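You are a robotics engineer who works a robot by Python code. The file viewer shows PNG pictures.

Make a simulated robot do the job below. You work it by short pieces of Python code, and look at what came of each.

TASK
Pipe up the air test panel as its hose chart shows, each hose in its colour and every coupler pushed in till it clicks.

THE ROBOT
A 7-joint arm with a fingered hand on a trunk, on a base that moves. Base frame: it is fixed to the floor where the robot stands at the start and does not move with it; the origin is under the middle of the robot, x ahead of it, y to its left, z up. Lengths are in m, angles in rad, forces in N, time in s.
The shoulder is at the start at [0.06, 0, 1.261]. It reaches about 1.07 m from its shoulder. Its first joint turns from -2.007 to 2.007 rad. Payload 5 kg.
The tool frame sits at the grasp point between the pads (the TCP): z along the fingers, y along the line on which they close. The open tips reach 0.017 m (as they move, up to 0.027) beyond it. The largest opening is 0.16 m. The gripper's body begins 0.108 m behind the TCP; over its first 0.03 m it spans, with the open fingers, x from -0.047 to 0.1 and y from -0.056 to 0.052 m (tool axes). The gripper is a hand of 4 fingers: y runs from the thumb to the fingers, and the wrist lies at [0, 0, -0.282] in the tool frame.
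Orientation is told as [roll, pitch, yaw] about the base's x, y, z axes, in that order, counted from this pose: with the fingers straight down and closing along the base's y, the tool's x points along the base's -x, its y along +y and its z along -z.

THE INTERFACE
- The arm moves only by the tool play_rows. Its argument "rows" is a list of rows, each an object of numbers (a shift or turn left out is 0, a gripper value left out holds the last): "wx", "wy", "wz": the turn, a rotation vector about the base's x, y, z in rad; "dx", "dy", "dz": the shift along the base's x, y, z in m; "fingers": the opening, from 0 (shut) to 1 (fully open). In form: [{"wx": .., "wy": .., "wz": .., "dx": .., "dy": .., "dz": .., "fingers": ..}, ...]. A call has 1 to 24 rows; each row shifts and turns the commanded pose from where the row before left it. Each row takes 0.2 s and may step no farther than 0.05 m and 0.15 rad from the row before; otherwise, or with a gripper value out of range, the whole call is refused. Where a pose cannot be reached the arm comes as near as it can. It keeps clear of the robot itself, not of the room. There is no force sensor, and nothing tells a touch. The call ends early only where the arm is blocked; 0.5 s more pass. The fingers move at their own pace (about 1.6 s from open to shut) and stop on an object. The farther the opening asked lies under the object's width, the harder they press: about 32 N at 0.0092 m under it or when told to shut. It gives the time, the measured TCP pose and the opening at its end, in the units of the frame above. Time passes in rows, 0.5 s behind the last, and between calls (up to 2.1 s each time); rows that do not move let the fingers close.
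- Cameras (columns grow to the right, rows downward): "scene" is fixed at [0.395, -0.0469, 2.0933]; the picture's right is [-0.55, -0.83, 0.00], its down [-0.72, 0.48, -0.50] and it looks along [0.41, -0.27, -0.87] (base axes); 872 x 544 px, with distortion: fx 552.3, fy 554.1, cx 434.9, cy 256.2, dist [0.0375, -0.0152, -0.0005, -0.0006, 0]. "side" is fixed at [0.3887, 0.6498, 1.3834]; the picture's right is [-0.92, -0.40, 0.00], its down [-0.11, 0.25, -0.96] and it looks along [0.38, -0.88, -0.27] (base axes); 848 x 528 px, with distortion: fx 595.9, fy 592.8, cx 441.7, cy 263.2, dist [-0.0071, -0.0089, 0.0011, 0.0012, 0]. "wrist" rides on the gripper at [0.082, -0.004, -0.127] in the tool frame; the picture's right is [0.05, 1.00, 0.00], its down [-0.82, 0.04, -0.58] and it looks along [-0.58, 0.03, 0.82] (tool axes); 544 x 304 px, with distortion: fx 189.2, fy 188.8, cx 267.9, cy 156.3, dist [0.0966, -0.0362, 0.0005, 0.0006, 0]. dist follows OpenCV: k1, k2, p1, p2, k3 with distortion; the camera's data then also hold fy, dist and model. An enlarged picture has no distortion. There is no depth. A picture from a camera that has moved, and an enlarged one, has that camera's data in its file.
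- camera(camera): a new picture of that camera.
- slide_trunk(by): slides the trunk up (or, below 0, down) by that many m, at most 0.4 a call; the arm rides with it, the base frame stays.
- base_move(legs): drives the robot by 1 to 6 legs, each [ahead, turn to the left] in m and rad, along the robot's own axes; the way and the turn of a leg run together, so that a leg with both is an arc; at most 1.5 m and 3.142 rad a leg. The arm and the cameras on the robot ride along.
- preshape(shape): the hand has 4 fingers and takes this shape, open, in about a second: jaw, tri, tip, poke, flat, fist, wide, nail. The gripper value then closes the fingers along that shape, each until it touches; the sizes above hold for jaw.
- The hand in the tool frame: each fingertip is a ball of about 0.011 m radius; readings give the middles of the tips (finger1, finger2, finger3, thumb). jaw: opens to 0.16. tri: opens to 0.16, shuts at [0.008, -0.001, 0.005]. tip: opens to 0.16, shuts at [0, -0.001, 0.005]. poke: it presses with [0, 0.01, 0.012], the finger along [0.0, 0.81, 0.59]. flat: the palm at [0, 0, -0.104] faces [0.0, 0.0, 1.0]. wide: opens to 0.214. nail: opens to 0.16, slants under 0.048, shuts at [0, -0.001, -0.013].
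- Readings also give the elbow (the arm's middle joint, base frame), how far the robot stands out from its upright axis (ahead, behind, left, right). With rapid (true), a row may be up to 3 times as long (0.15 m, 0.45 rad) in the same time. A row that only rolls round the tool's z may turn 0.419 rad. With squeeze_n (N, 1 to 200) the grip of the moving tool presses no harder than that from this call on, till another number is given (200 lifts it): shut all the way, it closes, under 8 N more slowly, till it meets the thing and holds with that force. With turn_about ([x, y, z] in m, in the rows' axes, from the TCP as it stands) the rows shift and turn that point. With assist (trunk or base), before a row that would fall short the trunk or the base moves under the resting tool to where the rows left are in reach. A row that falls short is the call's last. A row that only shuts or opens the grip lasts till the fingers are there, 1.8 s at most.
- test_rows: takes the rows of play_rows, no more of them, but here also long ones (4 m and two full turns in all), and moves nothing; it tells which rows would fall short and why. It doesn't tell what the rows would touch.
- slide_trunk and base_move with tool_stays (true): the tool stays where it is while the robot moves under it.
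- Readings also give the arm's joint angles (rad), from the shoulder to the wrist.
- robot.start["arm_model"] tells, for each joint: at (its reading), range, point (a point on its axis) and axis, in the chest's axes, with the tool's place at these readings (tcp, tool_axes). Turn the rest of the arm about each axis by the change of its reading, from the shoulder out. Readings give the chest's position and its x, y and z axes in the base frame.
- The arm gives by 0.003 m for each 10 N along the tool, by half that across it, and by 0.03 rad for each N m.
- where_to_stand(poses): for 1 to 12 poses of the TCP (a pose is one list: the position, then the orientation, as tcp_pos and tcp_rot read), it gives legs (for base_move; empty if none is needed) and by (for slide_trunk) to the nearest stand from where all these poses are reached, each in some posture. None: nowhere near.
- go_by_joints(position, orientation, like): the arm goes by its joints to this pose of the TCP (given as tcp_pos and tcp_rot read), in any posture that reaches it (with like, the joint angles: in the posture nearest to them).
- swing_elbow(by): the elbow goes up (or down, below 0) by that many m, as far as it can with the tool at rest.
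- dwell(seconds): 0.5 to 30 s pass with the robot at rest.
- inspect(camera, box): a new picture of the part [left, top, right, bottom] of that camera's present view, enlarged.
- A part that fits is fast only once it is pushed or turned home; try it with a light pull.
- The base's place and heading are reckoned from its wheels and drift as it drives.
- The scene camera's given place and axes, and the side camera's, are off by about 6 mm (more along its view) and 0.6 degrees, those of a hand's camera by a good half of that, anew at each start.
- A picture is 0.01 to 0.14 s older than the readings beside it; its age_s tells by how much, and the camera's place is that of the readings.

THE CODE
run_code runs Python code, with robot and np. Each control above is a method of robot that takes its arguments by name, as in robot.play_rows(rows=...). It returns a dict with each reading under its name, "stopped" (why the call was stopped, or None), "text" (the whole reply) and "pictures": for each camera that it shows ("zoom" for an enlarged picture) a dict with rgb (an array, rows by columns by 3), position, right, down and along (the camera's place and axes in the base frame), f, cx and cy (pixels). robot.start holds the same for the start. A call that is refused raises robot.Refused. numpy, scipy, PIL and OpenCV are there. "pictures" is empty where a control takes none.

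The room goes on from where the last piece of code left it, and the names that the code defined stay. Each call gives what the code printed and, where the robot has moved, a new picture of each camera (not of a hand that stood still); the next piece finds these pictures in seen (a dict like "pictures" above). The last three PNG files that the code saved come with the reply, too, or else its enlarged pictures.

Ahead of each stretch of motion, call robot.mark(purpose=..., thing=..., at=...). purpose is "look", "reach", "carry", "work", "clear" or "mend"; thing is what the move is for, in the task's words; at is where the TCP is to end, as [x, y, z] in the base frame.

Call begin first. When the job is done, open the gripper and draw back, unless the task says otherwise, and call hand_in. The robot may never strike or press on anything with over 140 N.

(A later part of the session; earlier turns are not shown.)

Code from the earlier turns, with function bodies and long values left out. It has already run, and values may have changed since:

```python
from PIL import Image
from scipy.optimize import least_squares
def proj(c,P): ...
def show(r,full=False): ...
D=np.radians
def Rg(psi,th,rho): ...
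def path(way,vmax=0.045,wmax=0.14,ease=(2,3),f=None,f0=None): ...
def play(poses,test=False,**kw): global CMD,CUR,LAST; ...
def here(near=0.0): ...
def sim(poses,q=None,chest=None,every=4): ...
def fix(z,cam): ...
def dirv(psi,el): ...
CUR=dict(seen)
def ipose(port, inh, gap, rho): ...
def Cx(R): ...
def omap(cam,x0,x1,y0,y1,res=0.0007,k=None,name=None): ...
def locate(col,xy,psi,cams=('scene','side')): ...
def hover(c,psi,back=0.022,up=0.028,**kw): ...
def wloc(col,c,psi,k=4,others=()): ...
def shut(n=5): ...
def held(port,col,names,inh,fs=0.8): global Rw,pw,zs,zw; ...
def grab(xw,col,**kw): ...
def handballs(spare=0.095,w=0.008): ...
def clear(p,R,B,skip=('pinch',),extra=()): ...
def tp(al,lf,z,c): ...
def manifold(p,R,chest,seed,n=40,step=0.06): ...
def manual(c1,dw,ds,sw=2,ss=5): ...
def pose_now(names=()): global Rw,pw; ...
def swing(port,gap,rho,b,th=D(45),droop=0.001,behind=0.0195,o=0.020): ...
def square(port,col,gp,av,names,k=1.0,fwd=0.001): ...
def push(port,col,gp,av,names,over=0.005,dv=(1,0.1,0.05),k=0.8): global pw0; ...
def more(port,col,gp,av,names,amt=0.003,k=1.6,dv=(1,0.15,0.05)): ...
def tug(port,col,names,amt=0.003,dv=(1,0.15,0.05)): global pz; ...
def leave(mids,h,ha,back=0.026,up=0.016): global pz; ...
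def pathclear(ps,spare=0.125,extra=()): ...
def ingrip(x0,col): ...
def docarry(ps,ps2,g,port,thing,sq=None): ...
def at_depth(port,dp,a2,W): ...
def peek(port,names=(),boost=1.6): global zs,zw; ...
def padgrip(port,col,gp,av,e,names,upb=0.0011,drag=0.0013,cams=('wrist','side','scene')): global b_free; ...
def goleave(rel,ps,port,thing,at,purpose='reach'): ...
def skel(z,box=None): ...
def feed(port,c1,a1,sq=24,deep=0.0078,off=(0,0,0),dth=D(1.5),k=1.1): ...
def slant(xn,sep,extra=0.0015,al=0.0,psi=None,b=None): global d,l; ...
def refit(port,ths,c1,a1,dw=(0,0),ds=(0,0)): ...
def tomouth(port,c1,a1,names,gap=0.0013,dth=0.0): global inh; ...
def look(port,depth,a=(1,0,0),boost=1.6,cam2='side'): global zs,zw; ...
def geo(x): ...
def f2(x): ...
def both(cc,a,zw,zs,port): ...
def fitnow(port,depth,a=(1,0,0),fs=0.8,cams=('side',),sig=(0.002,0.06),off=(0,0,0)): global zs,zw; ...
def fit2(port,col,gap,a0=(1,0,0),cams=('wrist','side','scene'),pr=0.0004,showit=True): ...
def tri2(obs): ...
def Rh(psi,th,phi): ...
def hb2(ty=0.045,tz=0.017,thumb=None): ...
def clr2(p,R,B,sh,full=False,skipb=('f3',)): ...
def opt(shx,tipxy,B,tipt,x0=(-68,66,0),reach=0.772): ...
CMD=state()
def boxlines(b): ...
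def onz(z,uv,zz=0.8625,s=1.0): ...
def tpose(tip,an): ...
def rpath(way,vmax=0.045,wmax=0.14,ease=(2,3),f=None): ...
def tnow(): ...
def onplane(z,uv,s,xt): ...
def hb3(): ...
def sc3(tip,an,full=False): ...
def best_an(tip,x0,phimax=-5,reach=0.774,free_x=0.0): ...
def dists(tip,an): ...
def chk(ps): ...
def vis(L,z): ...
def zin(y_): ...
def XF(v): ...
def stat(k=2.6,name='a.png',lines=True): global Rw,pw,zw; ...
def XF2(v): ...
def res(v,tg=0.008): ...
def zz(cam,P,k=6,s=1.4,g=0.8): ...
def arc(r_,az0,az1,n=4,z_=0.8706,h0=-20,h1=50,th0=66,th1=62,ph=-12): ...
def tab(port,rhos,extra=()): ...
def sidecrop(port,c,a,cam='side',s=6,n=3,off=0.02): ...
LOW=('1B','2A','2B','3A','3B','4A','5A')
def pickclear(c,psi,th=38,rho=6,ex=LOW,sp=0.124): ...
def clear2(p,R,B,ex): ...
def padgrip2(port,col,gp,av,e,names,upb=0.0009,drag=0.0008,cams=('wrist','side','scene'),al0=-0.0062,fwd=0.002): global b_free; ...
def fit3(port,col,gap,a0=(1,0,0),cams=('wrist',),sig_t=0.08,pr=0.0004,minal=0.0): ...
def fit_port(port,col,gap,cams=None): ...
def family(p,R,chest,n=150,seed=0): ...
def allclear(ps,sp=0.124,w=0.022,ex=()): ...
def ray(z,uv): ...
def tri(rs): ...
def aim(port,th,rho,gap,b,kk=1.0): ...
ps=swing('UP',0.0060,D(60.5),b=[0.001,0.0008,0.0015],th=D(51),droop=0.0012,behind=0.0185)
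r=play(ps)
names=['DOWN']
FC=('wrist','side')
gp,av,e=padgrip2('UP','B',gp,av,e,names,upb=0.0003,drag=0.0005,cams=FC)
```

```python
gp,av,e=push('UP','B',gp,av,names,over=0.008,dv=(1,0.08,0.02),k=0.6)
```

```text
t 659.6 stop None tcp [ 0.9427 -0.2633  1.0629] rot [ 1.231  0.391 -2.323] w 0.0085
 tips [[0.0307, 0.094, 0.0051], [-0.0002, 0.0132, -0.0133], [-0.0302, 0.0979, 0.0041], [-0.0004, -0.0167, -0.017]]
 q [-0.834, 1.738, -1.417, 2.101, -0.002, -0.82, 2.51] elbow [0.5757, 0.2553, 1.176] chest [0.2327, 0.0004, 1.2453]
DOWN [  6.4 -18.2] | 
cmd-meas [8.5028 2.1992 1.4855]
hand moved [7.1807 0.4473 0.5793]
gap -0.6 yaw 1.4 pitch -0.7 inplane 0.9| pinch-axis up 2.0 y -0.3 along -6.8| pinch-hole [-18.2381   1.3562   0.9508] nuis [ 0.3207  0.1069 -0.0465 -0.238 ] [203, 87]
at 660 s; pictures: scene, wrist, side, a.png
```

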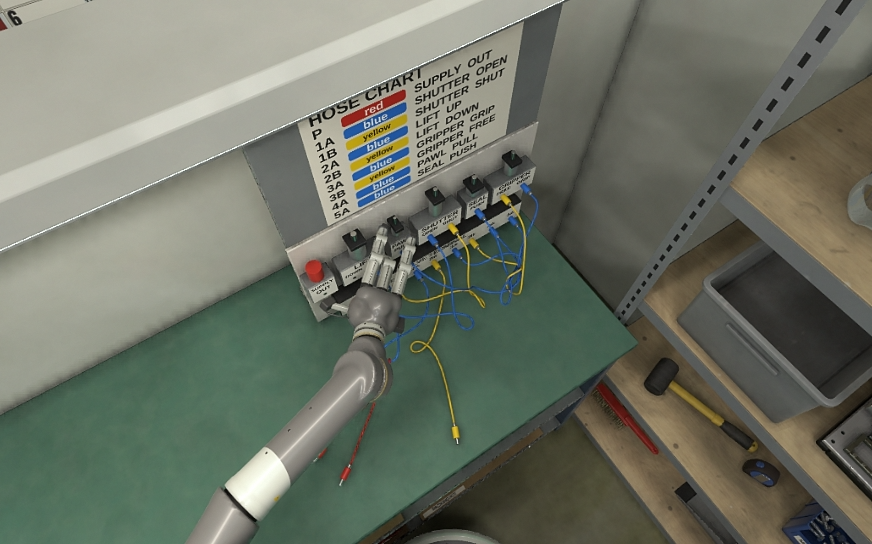

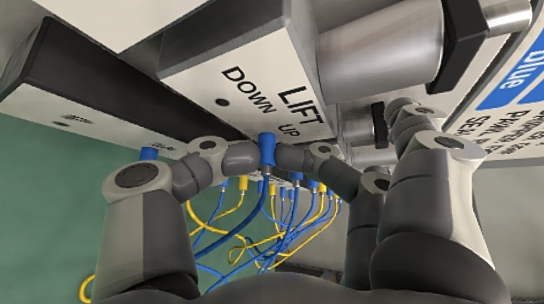

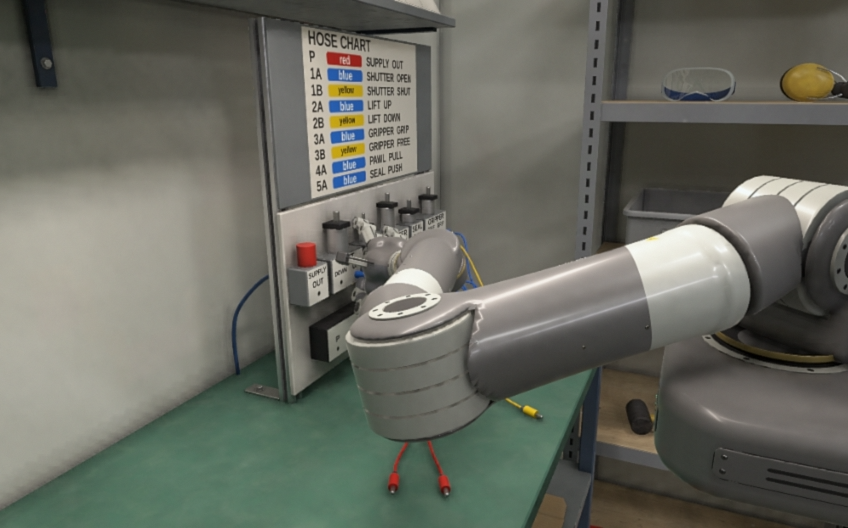

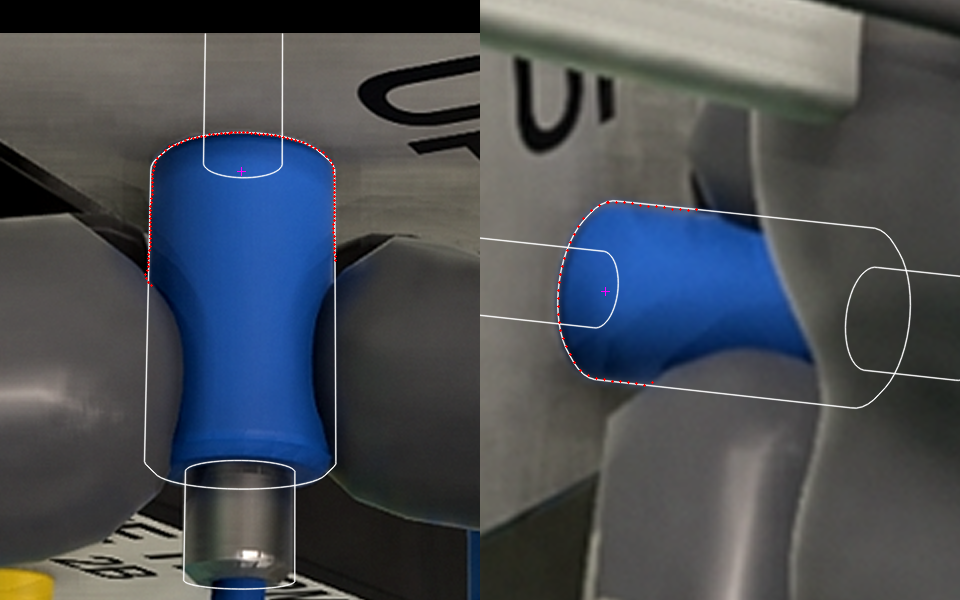

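```python
gp,av,e=tug('UP','B',names)
im=omap('side',0.56,0.96,-0.40,0.13,res=0.0006,name='b.png')
im=omap('scene',0.56,0.96,-0.40,0.13,res=0.0006,name='c.png')
```

```text
t 660.8 stop None tcp [ 0.9415 -0.2643  1.0622] rot [ 1.235  0.395 -2.318] w 0.0067
 tips [[0.0307, 0.094, 0.0051], [0.0004, 0.0132, -0.0115], [-0.0302, 0.0979, 0.0041], [-0.0006, -0.017, -0.0153]]
 q [-0.838, 1.747, -1.415, 2.114, 0.017, -0.834, 2.513] elbow [0.5732, 0.2606, 1.1754] chest [0.2338, 0.0, 1.248]
DOWN [11.5 -5.1] | 
cmd-meas [-3.3296  1.124   1.3255]
gap -0.7 yaw 1.6 pitch -0.6 inplane 1.1| pinch-axis up 0.3 y -0.6 along -6.2| pinch-hole [-17.4548  -0.0014  -0.154 ] nuis [ 0.3059  0.067   0.0301 -0.1592] [205, 89]
at 661 s; pictures: scene, wrist, side, a.png, b.png, c.png
```

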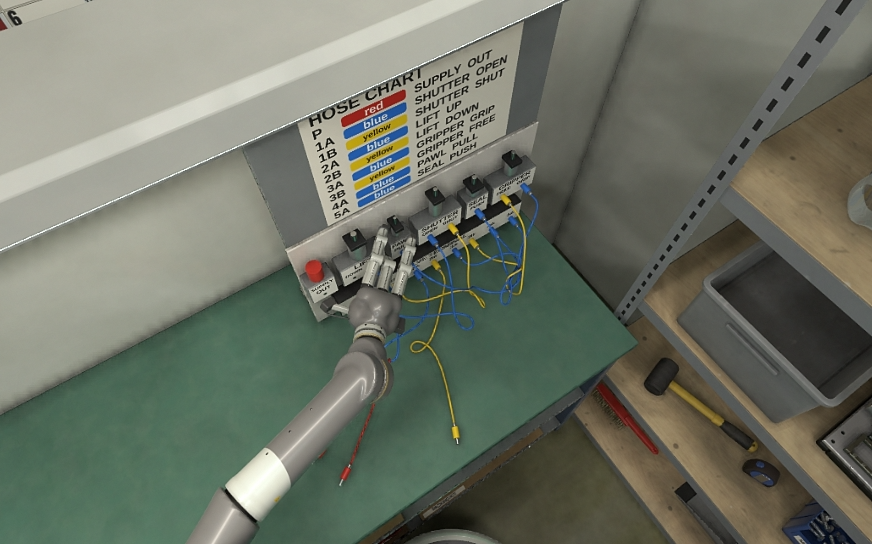

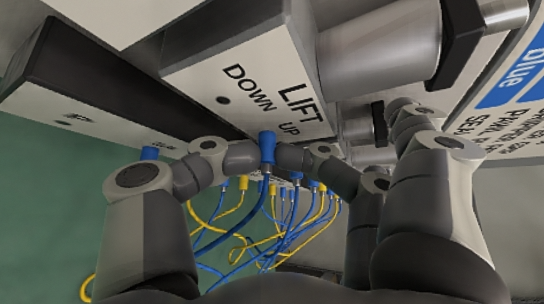

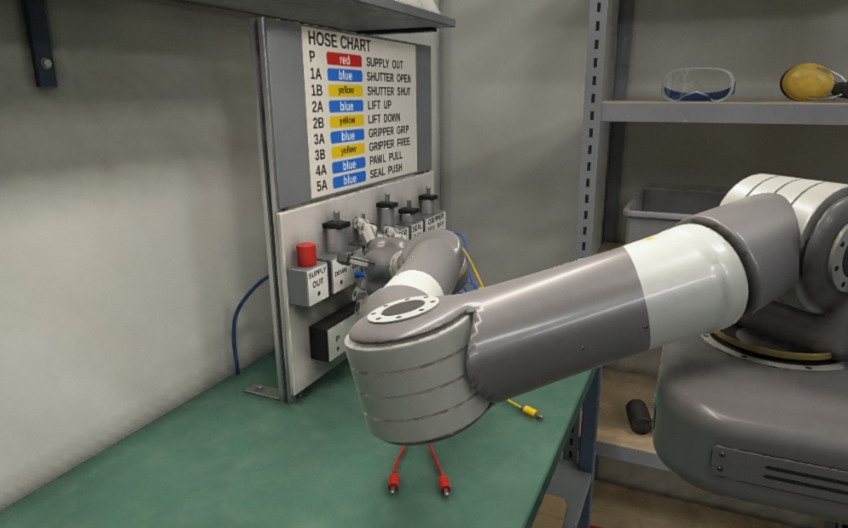

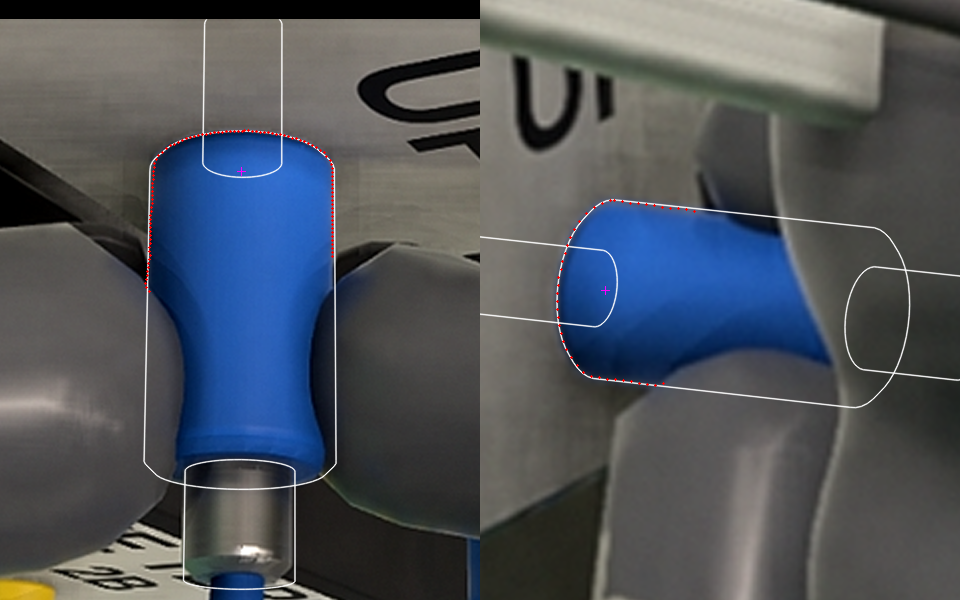

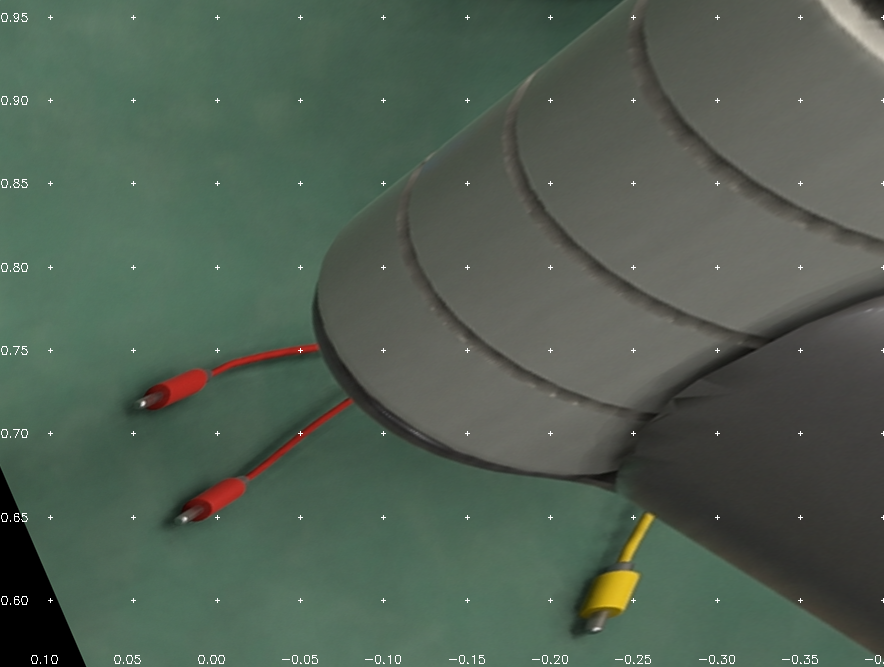

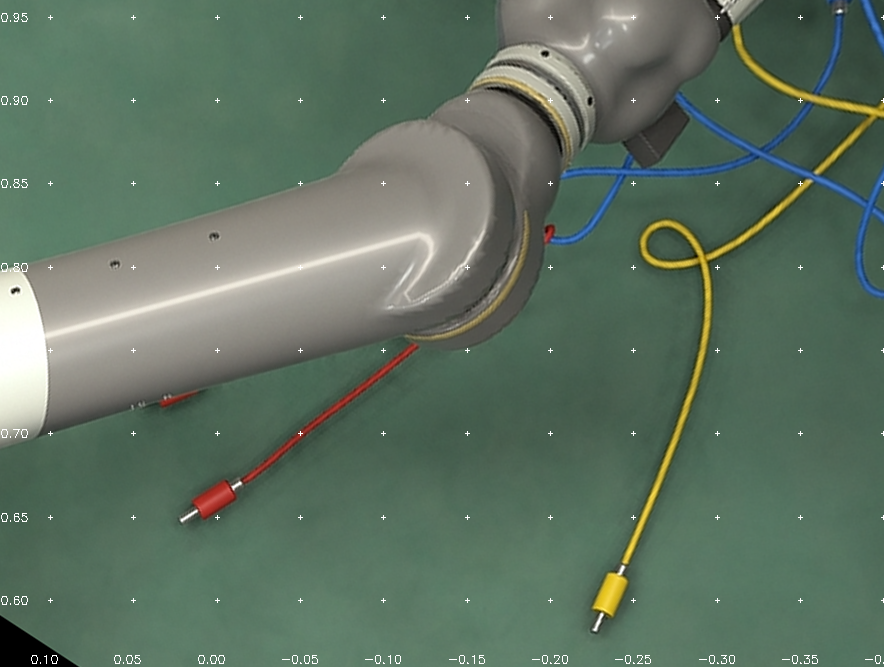

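```python
xR2=locate('R',(0.661,0.003),D(122))
xR=locate('R',(0.727,0.025),D(115),cams=('side',))
tab('P',(28,31,33,35,37,40),extra=('UP','PULL','1A')+LOW)
```

```text
coupler [0.6603 0.0017 0.8674] 121.6221754442992 0.0003040621952556732 [200, 264]
coupler [0.7261 0.0257 0.8674] 113.45046551247228 0.00011130901257744554 [261]
nail stage (TCP 19 mm out): th 26,32,38 x spare .097,.11,.125
28 [[-12, -12, -12], [-1, 3, 3], [1, 13, 3]]
31 [[-4, -4, -4], [3, 5, 1], [5, 10, 2]]
33 [[0, 0, -3], [5, 6, -1], [8, 8, 1]]
35 [[5, 2, -5], [8, 5, -3], [10, 6, -1]]
37 [[5, 1, -7], [8, 3, -4], [11, 4, -3]]
40 [[4, -1, -9], [7, 1, -7], [9, 2, -6]]
pad stage: th 45,52,60,68
28 [[-5, 7, 10], [-1, 9, 11], [-1, 7, 12], [-1, 6, 12]]
31 [[0, 11, 6], [3, 14, 7], [5, 13, 7], [3, 11, 7]]
33 [[2, 12, 4], [6, 12, 5], [8, 13, 4], [3, 11, 5]]
35 [[5, 10, 1], [8, 10, 2], [8, 10, 1], [3, 10, 2]]
37 [[8, 8, -1], [11, 8, -1], [8, 8, -1], [3, 8, 0]]
40 [[11, 5, -5], [13, 5, -5], [8, 6, -5], [3, 3, -2]]
at 661 s; pictures: a.png
```

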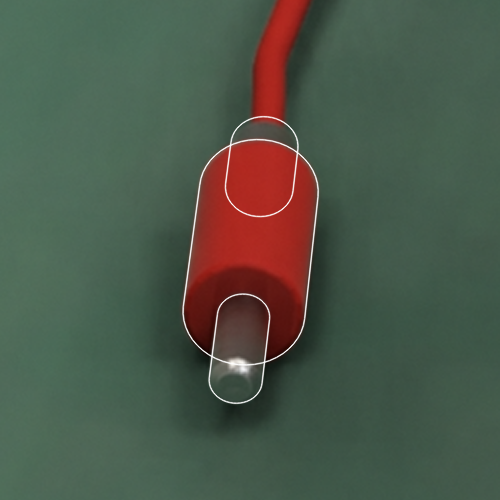

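```python
psiR=D(113.5)
h,ha=hover(xR[:3],psiR,back=0.016,up=0.026,lat=0.002)
rel,ps=leave([([0.865,-0.195,1.085],[10,45,46]),([0.790,-0.080,1.035],[58,34,18]),([0.742,-0.008,0.945],[104,36,7])],h,ha)
q=sim(ps,every=3)
ac=allclear(ps,ex=('UP','PULL','OPEN','1A')+LOW);print(len(ps),ac)
print([round(clear2(p,R,handballs(0.124,0.022),('UP',))[0]*1000) for p,R,f in ps[:8]])
r=play(rel+ps,test=True)
```

```text
0 [-0.87  1.74 -1.41  2.16  0.02 -0.85  2.51] 0.0 elbow [0.57 0.27 1.18] wrist [ 0.71 -0.1   1.15]
3 [-0.94  1.41 -1.45  2.39 -0.21 -1.15  2.61] 0.0 elbow [0.55 0.29 1.31] wrist [ 0.64 -0.09  1.23]
6 [-0.83  1.18 -1.47  2.42 -0.46 -1.56  2.61] 0.0 elbow [0.57 0.24 1.39] wrist [ 0.62 -0.13  1.26]
9 [-0.68  1.12 -1.4   2.31 -0.65 -1.85  2.54] 0.0 elbow [0.59 0.19 1.41] wrist [ 0.64 -0.17  1.26]
12 [-0.57  1.16 -1.29  2.15 -0.76 -2.06  2.43] 0.0 elbow [0.62 0.16 1.39] wrist [ 0.69 -0.19  1.23]
15 [-0.54  1.29 -1.2   1.97 -0.83 -2.18  2.29] 0.0 elbow [0.63 0.16 1.34] wrist [ 0.75 -0.18  1.18]
18 [-0.53  1.41 -1.12  1.86 -0.82 -2.2   2.19] 0.0 elbow [0.64 0.16 1.29] wrist [ 0.78 -0.16  1.12]
19 [(3, 'UP'), (25, 'UP'), (53, 'UP'), (59, 'clcap'), (59, 'clcap'), (57, 'clcap'), (55, 'clcap'), (53, 'lift'), (47, 'sup'), (44, 'sup'), (45, 'sup'), (52, 'sup'), (57, 'sup'), (72, 'sup'), (97, 'sup'), (82, 'bench'), (59, 'bench'), (38, 'bench'), (27, 'bench')]
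[5, 26, 55, 78, 98, 85, 71, 62]
every row is in reach
fingertips at the last pose, as now bent (base frame): [[0.806, 0.069, 0.919], [0.746, 0.006, 0.905], [0.832, 0.028, 0.883], [0.719, -0.007, 0.904]]
at 661 s; pictures: scene, wrist, side
```

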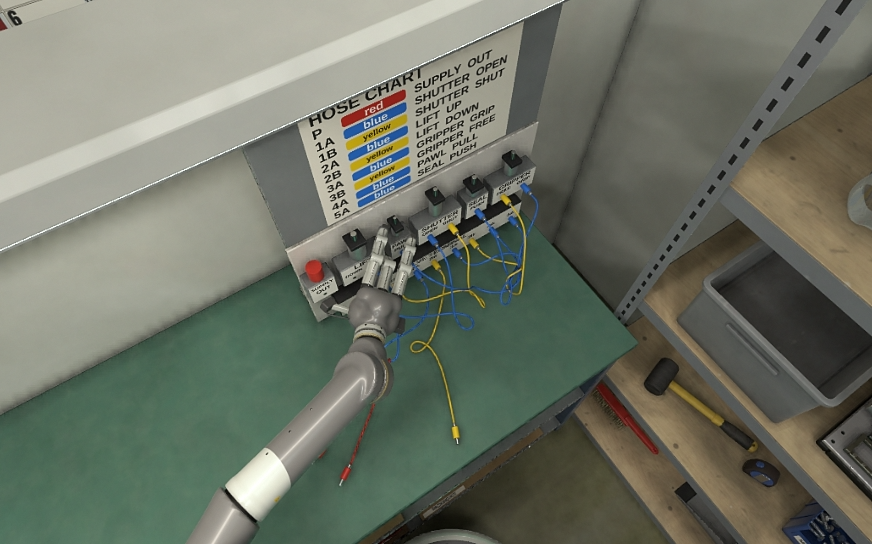

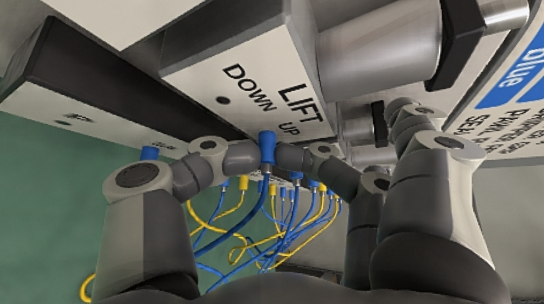

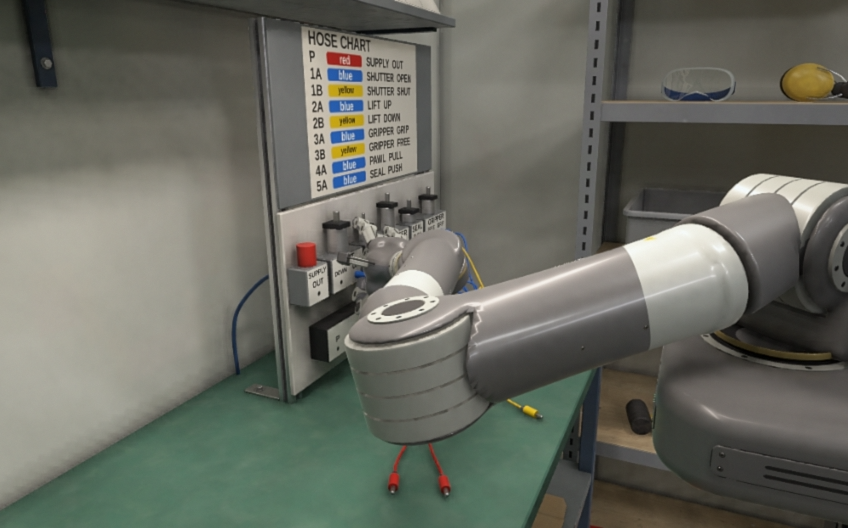

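```python
print([j['range'] for j in robot.start['arm_model']['joints']] if 'joints' in robot.start['arm_model'] else robot.start['arm_model'].keys())
goleave(rel,ps,'UP','red hose coupler for P',xR[:3]); xw,z=wloc('R',xR[:3],psiR,3.5)
```

```text
dict_keys(['at', 'range', 'point', 'axis', 'slides', 'tcp', 'tool_axes'])
t 665.9 stop None tcp [0.7322 0.0085 0.8928] rot [ 0.129  0.659 -1.088] w 0.0214
 tips [[0.0303, 0.1221, -0.0112], [0.0006, 0.0212, -0.0108], [-0.0296, 0.1249, -0.0144], [0.0001, -0.0237, -0.0137]]
 q [-0.527, 1.403, -1.114, 1.862, -0.831, -2.19, 2.189] elbow [0.644, 0.1637, 1.294] chest [0.2335, -0.0006, 1.2487]
cmd-meas [0.5197 0.3437 2.4808] [113.0587  37.9672   5.8467]
coupler [0.7276 0.0259 0.8674] 113.57458980257486 0.00015988039965607486 [275]
at 666 s; pictures: scene, wrist, side, a.png
```

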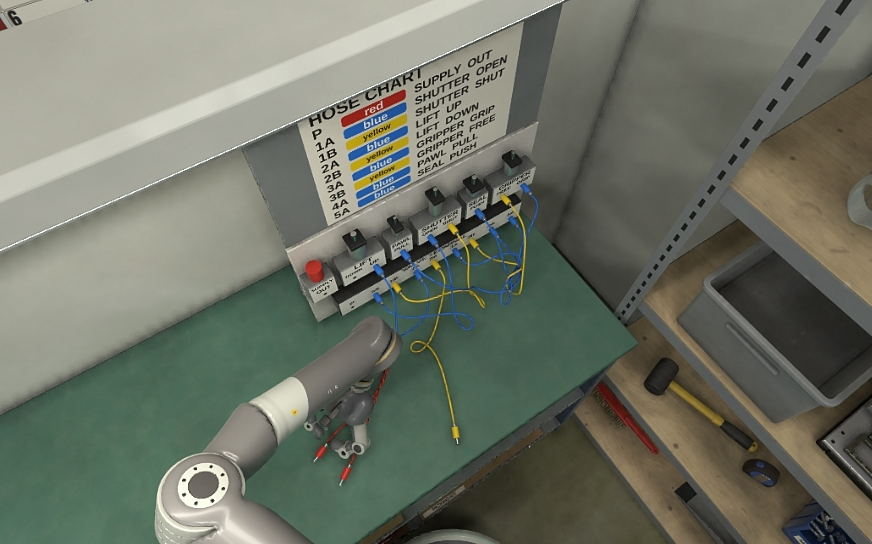

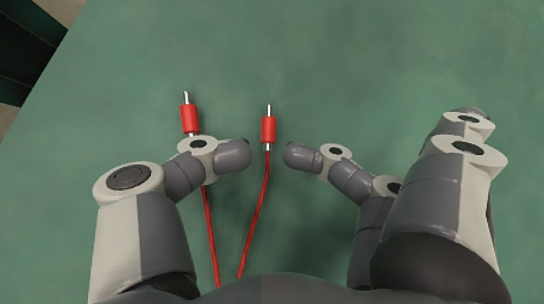

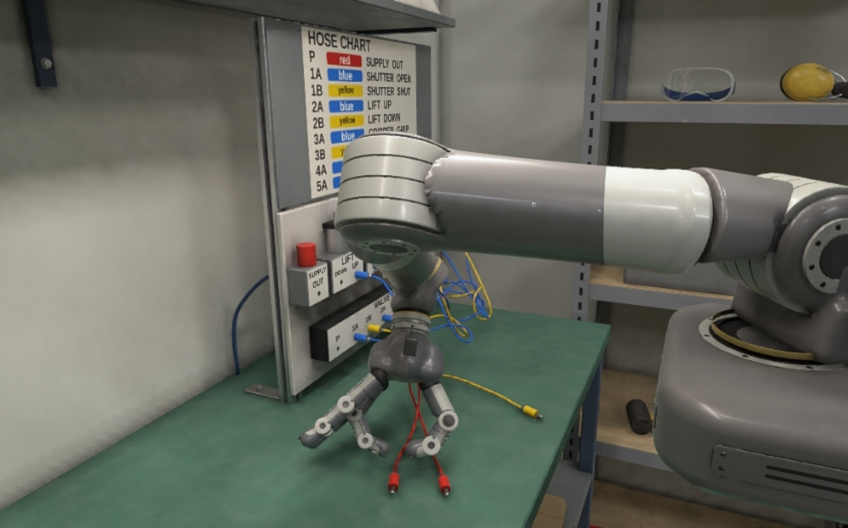

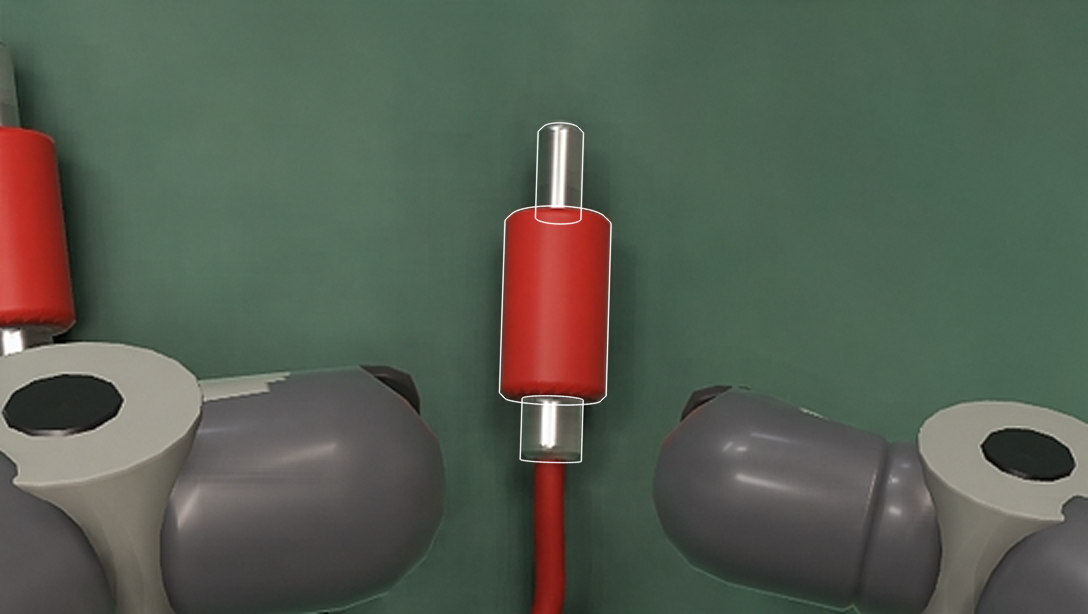

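```python
xw,inh,perp,ax=grab(xw,'R',lat=0.0012,back0=0.008,back=-0.0003,h=0.0054,f=0.0185/0.16)
if -0.003<perp<-0.0002:
    shut(6); inh=ingrip(xw,'R'); print(inh)
```

```text
q end [-0.5617  1.4402 -1.0802  1.8677 -0.7981 -2.1549  2.1645] 1.4233898133219169e-05
t 667.3 stop None tcp [0.7279 0.0266 0.8683] rot [ 0.129  0.66  -1.088] w 0.0185
 tips [[0.0301, 0.1258, -0.015], [0.0001, 0.0192, -0.0109], [-0.0296, 0.1249, -0.0144], [-0.0001, -0.0223, -0.0141]]
 q [-0.562, 1.435, -1.086, 1.876, -0.796, -2.159, 2.171] elbow [0.6384, 0.178, 1.2788] chest [0.2345, 0.0006, 1.2455]
coupler [0.7281 0.0268 0.8674] 114.33960359238047 0.00015222673912252177 [321]
in hand mm [-0.4787  0.6881  0.0478] [ 0.79   -0.0224  0.6127] tcp z 0.8676603966482876 cmd-meas [ 0.4882 -0.4204  1.2204] [113.0474  37.9245   5.8251]
below TCP mm 0.3310631160818833 ahead mm -0.3643564008742122
at 667 s; pictures: scene, wrist, side, a.png
```

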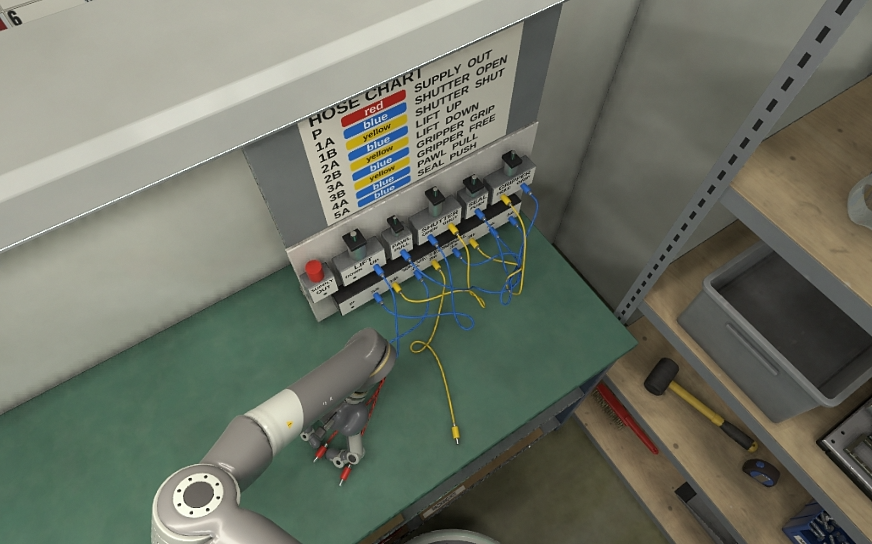

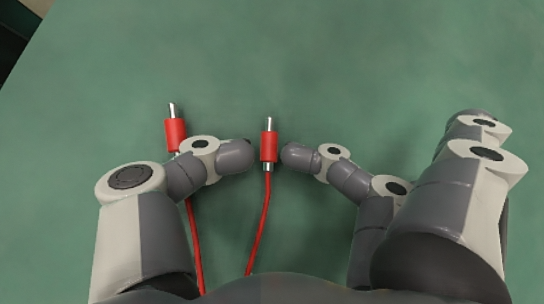

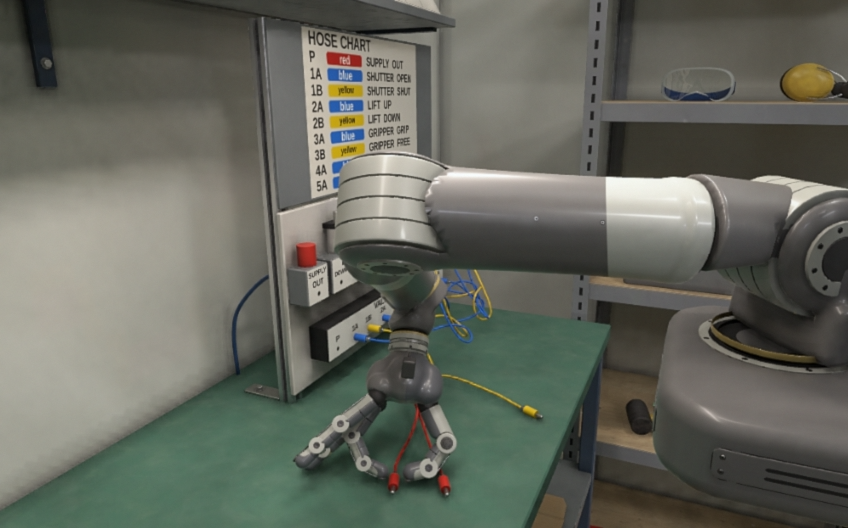

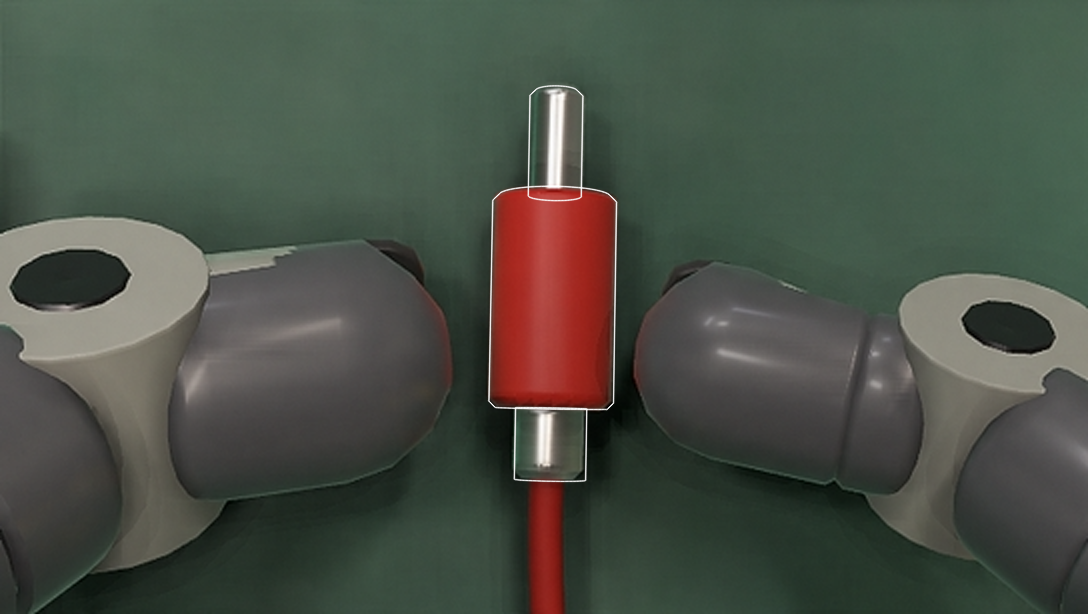

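```python
pn_=CMD[0]+[0,0,-0.0018]+0.0008*CMD[1][:,1]*[1,1,0]
r=play([(pn_,CMD[1],None),(pn_,CMD[1],None),(pn_,CMD[1],0.0)],squeeze_n=6);show(r)
inh=ingrip(xw,'R'); print(inh)
```

```text
t 669.3 stop None tcp [0.7286 0.0265 0.8672] rot [ 0.138  0.656 -1.084] w 0.004
 tips [[0.0297, 0.1144, -0.0053], [-0.0004, 0.0113, -0.012], [-0.0297, 0.1167, -0.0093], [0.0004, -0.0165, -0.0132]]
 q [-0.56, 1.436, -1.084, 1.873, -0.792, -2.155, 2.168] elbow [0.6396, 0.1747, 1.2836] chest [0.2344, 0.0005, 1.2455]
in hand [ 0.8773 -2.3242 -0.3774] [0.79   0.     0.6131]
(array([ 0.0004, -0.0023,  0.0008]), array([0.8308, 0.012 , 0.5565]))
at 669 s; pictures: scene, wrist, side, a.png
```

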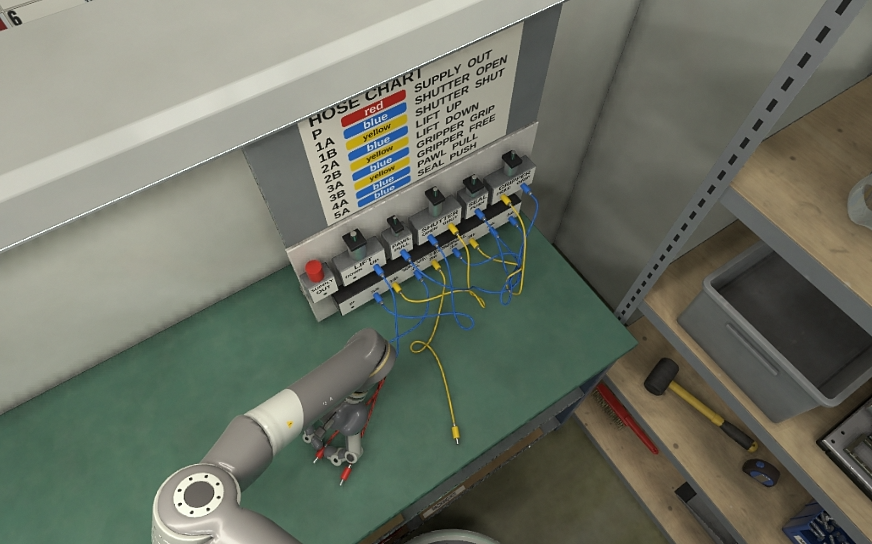

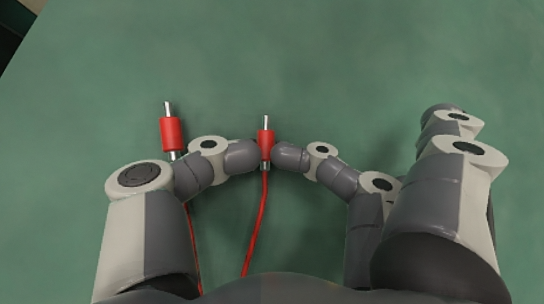

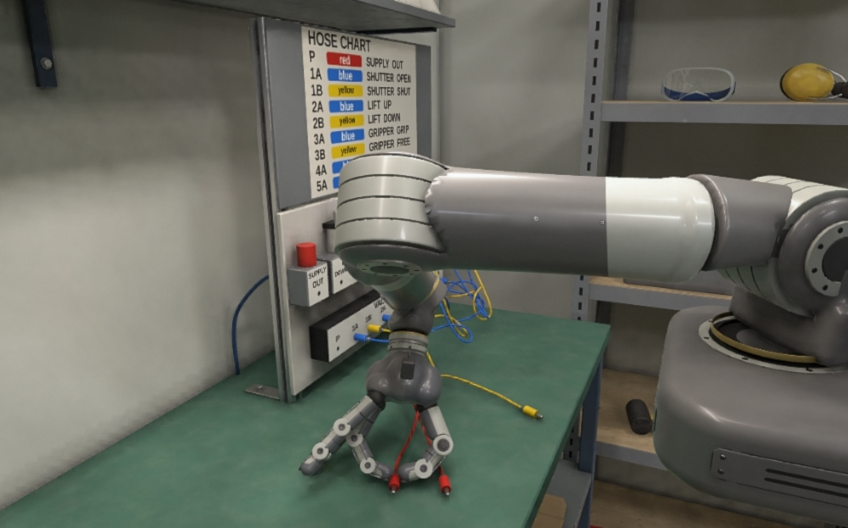

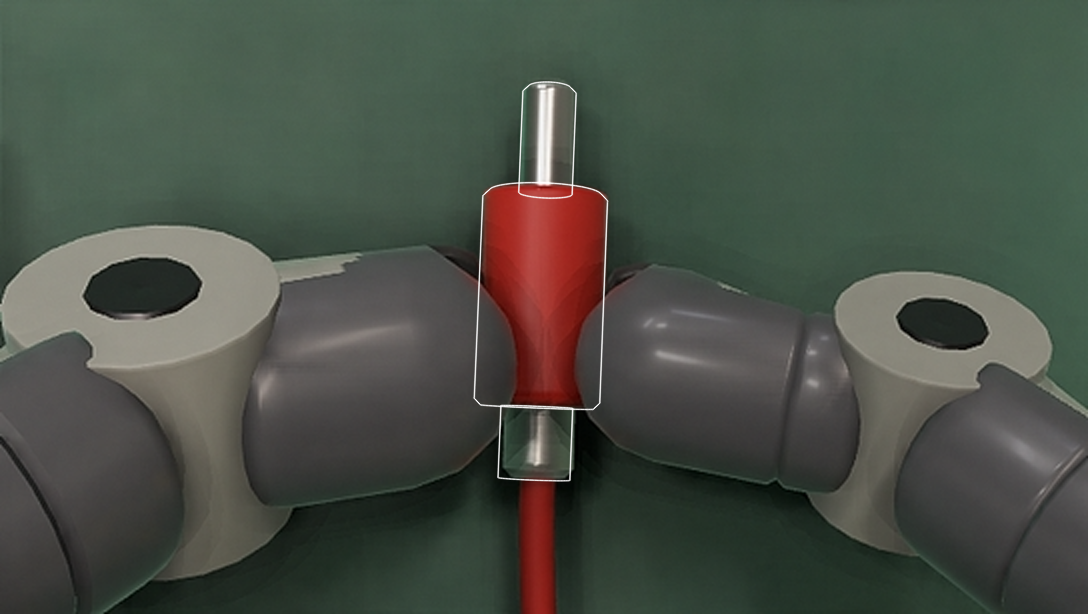

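```python
cs=fix(CUR['scene'],'scene');cd=fix(CUR['side'],'side')
def ray0(c,uv):
    # invert by search on proj
    f=lambda v:proj(c,c['position']+c['along']+c['right']*v[0]+c['down']*v[1])[0]-uv
    v=least_squares(f,[0,0]).x;d=c['along']+c['right']*v[0]+c['down']*v[1];return c['position'],d/np.linalg.norm(d)
sc_pts=np.array([(385,279),(391,287),(395,298),(397,312),(398,330),(398,345),(394,356)],float)
S_=np.vstack([np.linspace(sc_pts[i],sc_pts[i+1],8) for i in range(len(sc_pts)-1)]);RS=[ray0(cs,u) for u in S_]
HU=[]
for uv in [(372,277),(385,283),(393,294),(405,320),(416,340),(422,360)]:
    r1=ray0(cd,np.array(uv,float));best=min((tri([r1,r2]) for r2 in RS),key=lambda t:t[1][0]);HU.append(best[0]);print(uv,best[0],round(best[1][0],1))
HU=np.array(HU);HUd=np.vstack([np.linspace(HU[i],HU[i+1],10) for i in range(len(HU)-1)])
def hoseclear(p,R,H,sp=0.095):
    B=handballs(sp);P=p+np.array([b[1] for b in B])@R.T;r=np.array([b[2] for b in B])
    d=np.linalg.norm(P[:,None]-H[None],axis=2)-r[:,None]-0.0022;i,j=np.unravel_index(d.argmin(),d.shape);return int(round(d[i,j]*1000)),B[i][0]
g,a=ipose('P',inh,0.005,D(34.5));R=Rg(*a);print(g,np.degrees(a))
for dy in (0,0.01,0.02,0.04,0.06): print(dy,[hoseclear(g+[dx,dy,0],R,HUd) for dx in (-0.08,-0.06,-0.04,-0.02,0,0.012)])
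Image.fromarray(zz('scene',[0.87,-0.24,0.98],5,1.4)).save('a.png')
```

```text
(372, 277) [ 0.9127 -0.257   1.0622] 1.9
(385, 283) [ 0.8886 -0.2593  1.0534] 0.5
(393, 294) [ 0.8731 -0.258   1.035 ] 0.5
(405, 320) [ 0.8397 -0.2407  0.9951] 0.5
(416, 340) [ 0.8089 -0.2214  0.9691] 0.6
(422, 360) [ 0.7935 -0.2038  0.9424] 3.4
[ 0.918  -0.1853  0.9459] [ 0.8343 33.3419 34.4972]
0 [(-9, 'f1'), (1, 'f1'), (-8, 'f3'), (-11, 'f3'), (2, 'f3'), (10, 'f3')]
0.01 [(-2, 'f1'), (-1, 'f3'), (-12, 'f3'), (-5, 'f3'), (9, 'f3'), (17, 'f3')]
0.02 [(3, 'nail1'), (-8, 'f3'), (-10, 'f3'), (2, 'f3'), (16, 'f3'), (24, 'f3')]
0.04 [(-5, 'f3'), (-7, 'f3'), (3, 'f3'), (15, 'f3'), (29, 'f3'), (37, 'f3')]
0.06 [(0, 'f3'), (6, 'nail3'), (17, 'nail3'), (31, 'f3'), (43, 'f3'), (51, 'f3')]
at 669 s; pictures: a.png
```

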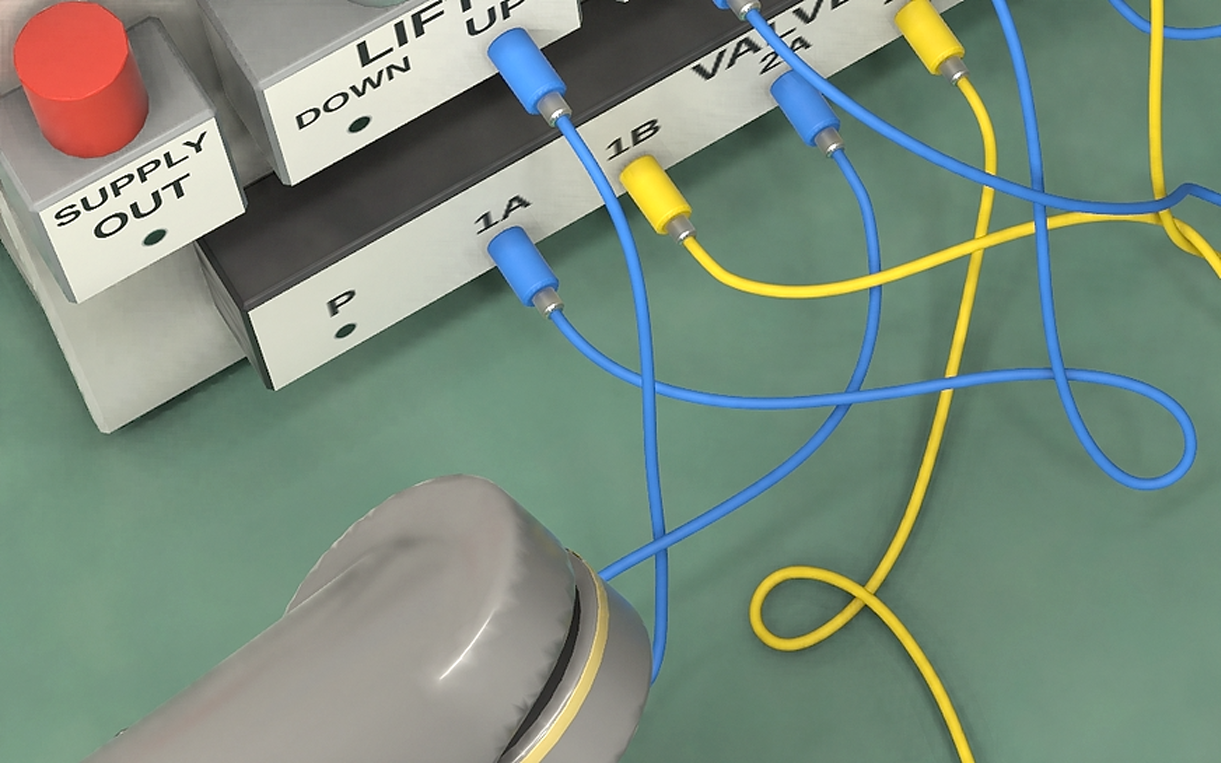

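```python
g=g+[0.0005,0,0];p0,a0=here(1.9);d=dirv(a0[0],0)
way=[(p0,a0),(p0+[0,0,0.025]-0.004*d,a0),(np.array([0.765,0.005,0.935]),D(np.array([82,35,12.]))),(np.array([0.835,-0.055,0.952]),D(np.array([30,34,28.]))),(g+[-0.030,0.060,0.001],a)]
ps=path(way,ease=(3,1),wmax=0.147,vmax=0.045)
ps2=path([(g+[-0.030,0.060,0.001],a),(g+[-0.008,0.025,0],a),(g,a)],vmax=0.02,ease=(0,3))
q=sim(ps+ps2)
ac=allclear(ps+ps2,sp=0.097,w=0.008,ex=('UP','PULL','1A')+LOW);print(ac)
print([hoseclear(p,R,HUd) for p,R,f in ps+ps2])
r=play(ps+ps2,test=True)
```

```text
0 [-0.56  1.42 -1.1   1.88 -0.81 -2.17  2.17] 0.0 elbow [0.64 0.18 1.29] wrist [ 0.78 -0.14  1.1 ]
4 [-0.59  1.28 -1.15  2.09 -0.72 -2.06  2.3 ] 0.0 elbow [0.63 0.18 1.34] wrist [ 0.72 -0.15  1.15]
8 [-0.73  1.21 -1.16  2.33 -0.47 -1.75  2.4 ] 0.0 elbow [0.59 0.22 1.37] wrist [ 0.65 -0.12  1.17]
12 [-0.99  1.29 -1.18  2.38 -0.3  -1.18  2.58] 0.0 elbow [0.53 0.3  1.34] wrist [ 0.65 -0.04  1.16]
16 [-0.97  1.29 -1.13  2.12 -0.67 -0.46  2.89] 0.0 elbow [0.54 0.29 1.34] wrist [0.73 0.01 1.14]
20 [-0.81  1.33 -1.14  2.02 -0.67 -0.52  2.87] 0.0 elbow [0.58 0.25 1.32] wrist [ 0.76 -0.05  1.14]
21 [-0.8   1.33 -1.14  2.02 -0.67 -0.53  2.87] 0.0 elbow [0.58 0.25 1.32] wrist [ 0.76 -0.05  1.14]
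[(-4, 'bench'), (17, 'bench'), (34, 'bench'), (46, 'bench'), (55, 'bench'), (63, 'bench'), (65, 'bench'), (67, 'bench'), (68, 'bench'), (68, 'bench'), (66, 'sup'), (56, 'sup'), (52, 'sup'), (44, 'term'), (35, 'term'), (30, 'term'), (27, 'term'), (18, 'term'), (12, 'term'), (10, 'term'), (10, 'term'), (10, 'term')]
[(102, 'palm'), (105, 'palm'), (108, 'palm'), (112, 'palm'), (117, 'palm'), (122, 'palm'), (120, 'f3'), (114, 'f3'), (107, 'f3'), (100, 'f3'), (92, 'f3'), (83, 'f3'), (72, 'f3'), (60, 'f3'), (45, 'nail3'), (31, 'nail3'), (25, 'nail3'), (20, 'f3'), (15, 'f3'), (9, 'f3'), (5, 'f3'), (2, 'f3')]
every row is in reach
fingertips at the last pose, as now bent (base frame): [[0.94, -0.267, 1.028], [0.912, -0.19, 0.96], [0.889, -0.287, 1.005], [0.911, -0.166, 0.945]]
at 669 s; pictures: scene, wrist, side
```

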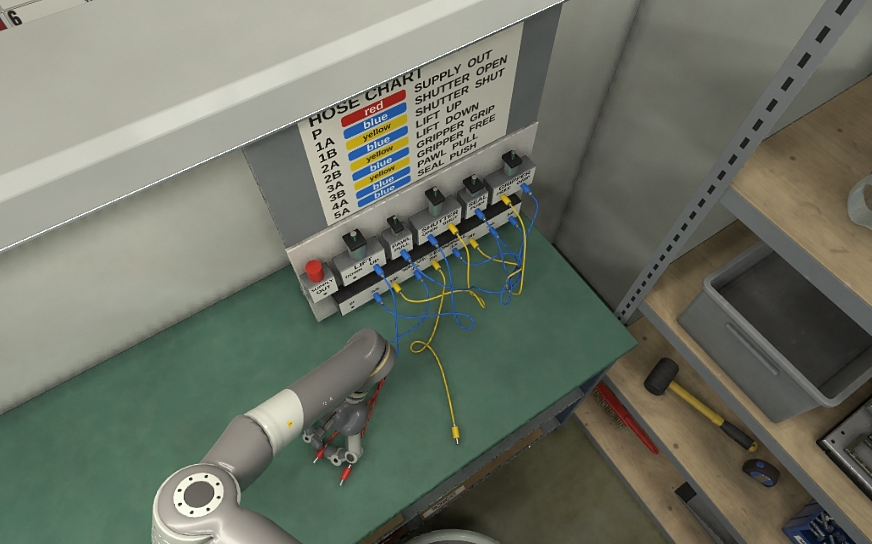

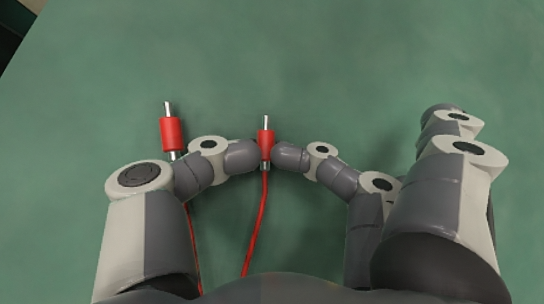

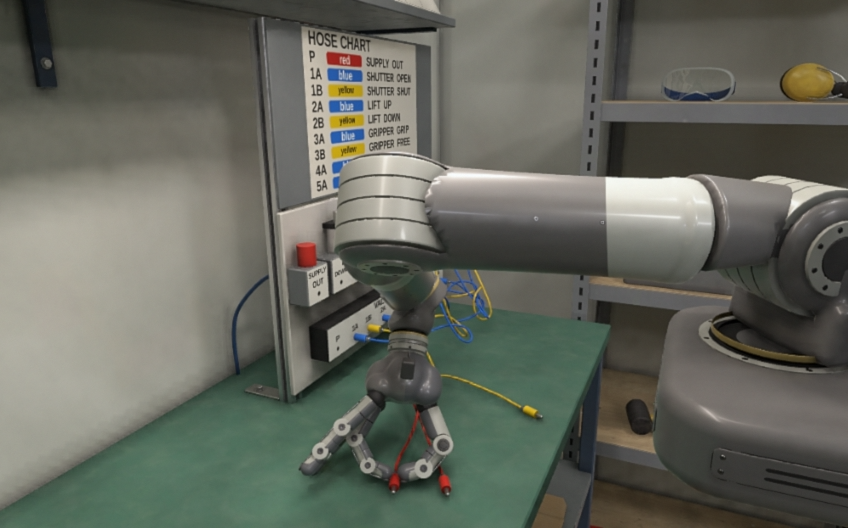

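```python
robot.mark(purpose='carry',thing='red hose coupler to port P',at=g.tolist())
play(ps[:5]); play(ps[5:],squeeze_n=9); r=play(ps2); show(r)
names=['P']
c1,a1=held('P','R',names,inh); sidecrop('P',c1,a1)
```

```text
t 675.2 stop None tcp [ 0.9185 -0.1849  0.9469] rot [ 0.69   0.471 -2.772] w 0.0029
 tips [[0.0301, 0.0942, 0.0056], [-0.0004, 0.0113, -0.012], [-0.0297, 0.0949, 0.0049], [0.0004, -0.0165, -0.0132]]
 q [-0.719, 1.192, -1.016, 2.014, -0.522, -0.403, 2.531] elbow [0.5896, 0.2139, 1.3718] chest [0.2331, 0.0009, 1.2471]
P [  4.4 -15.5] | 
tip-hole mm [-5.1506 -1.5587 -2.8784] axis [0.9991 0.0388 0.0186] in hand [-1.2901 -2.1976  4.8284] [ 0.8515 -0.0125  0.5242] cmd-meas [ 1.474  -0.0274 -0.1152] pnp 2.0
at 675 s; pictures: scene, wrist, side, a.png, b.png
```

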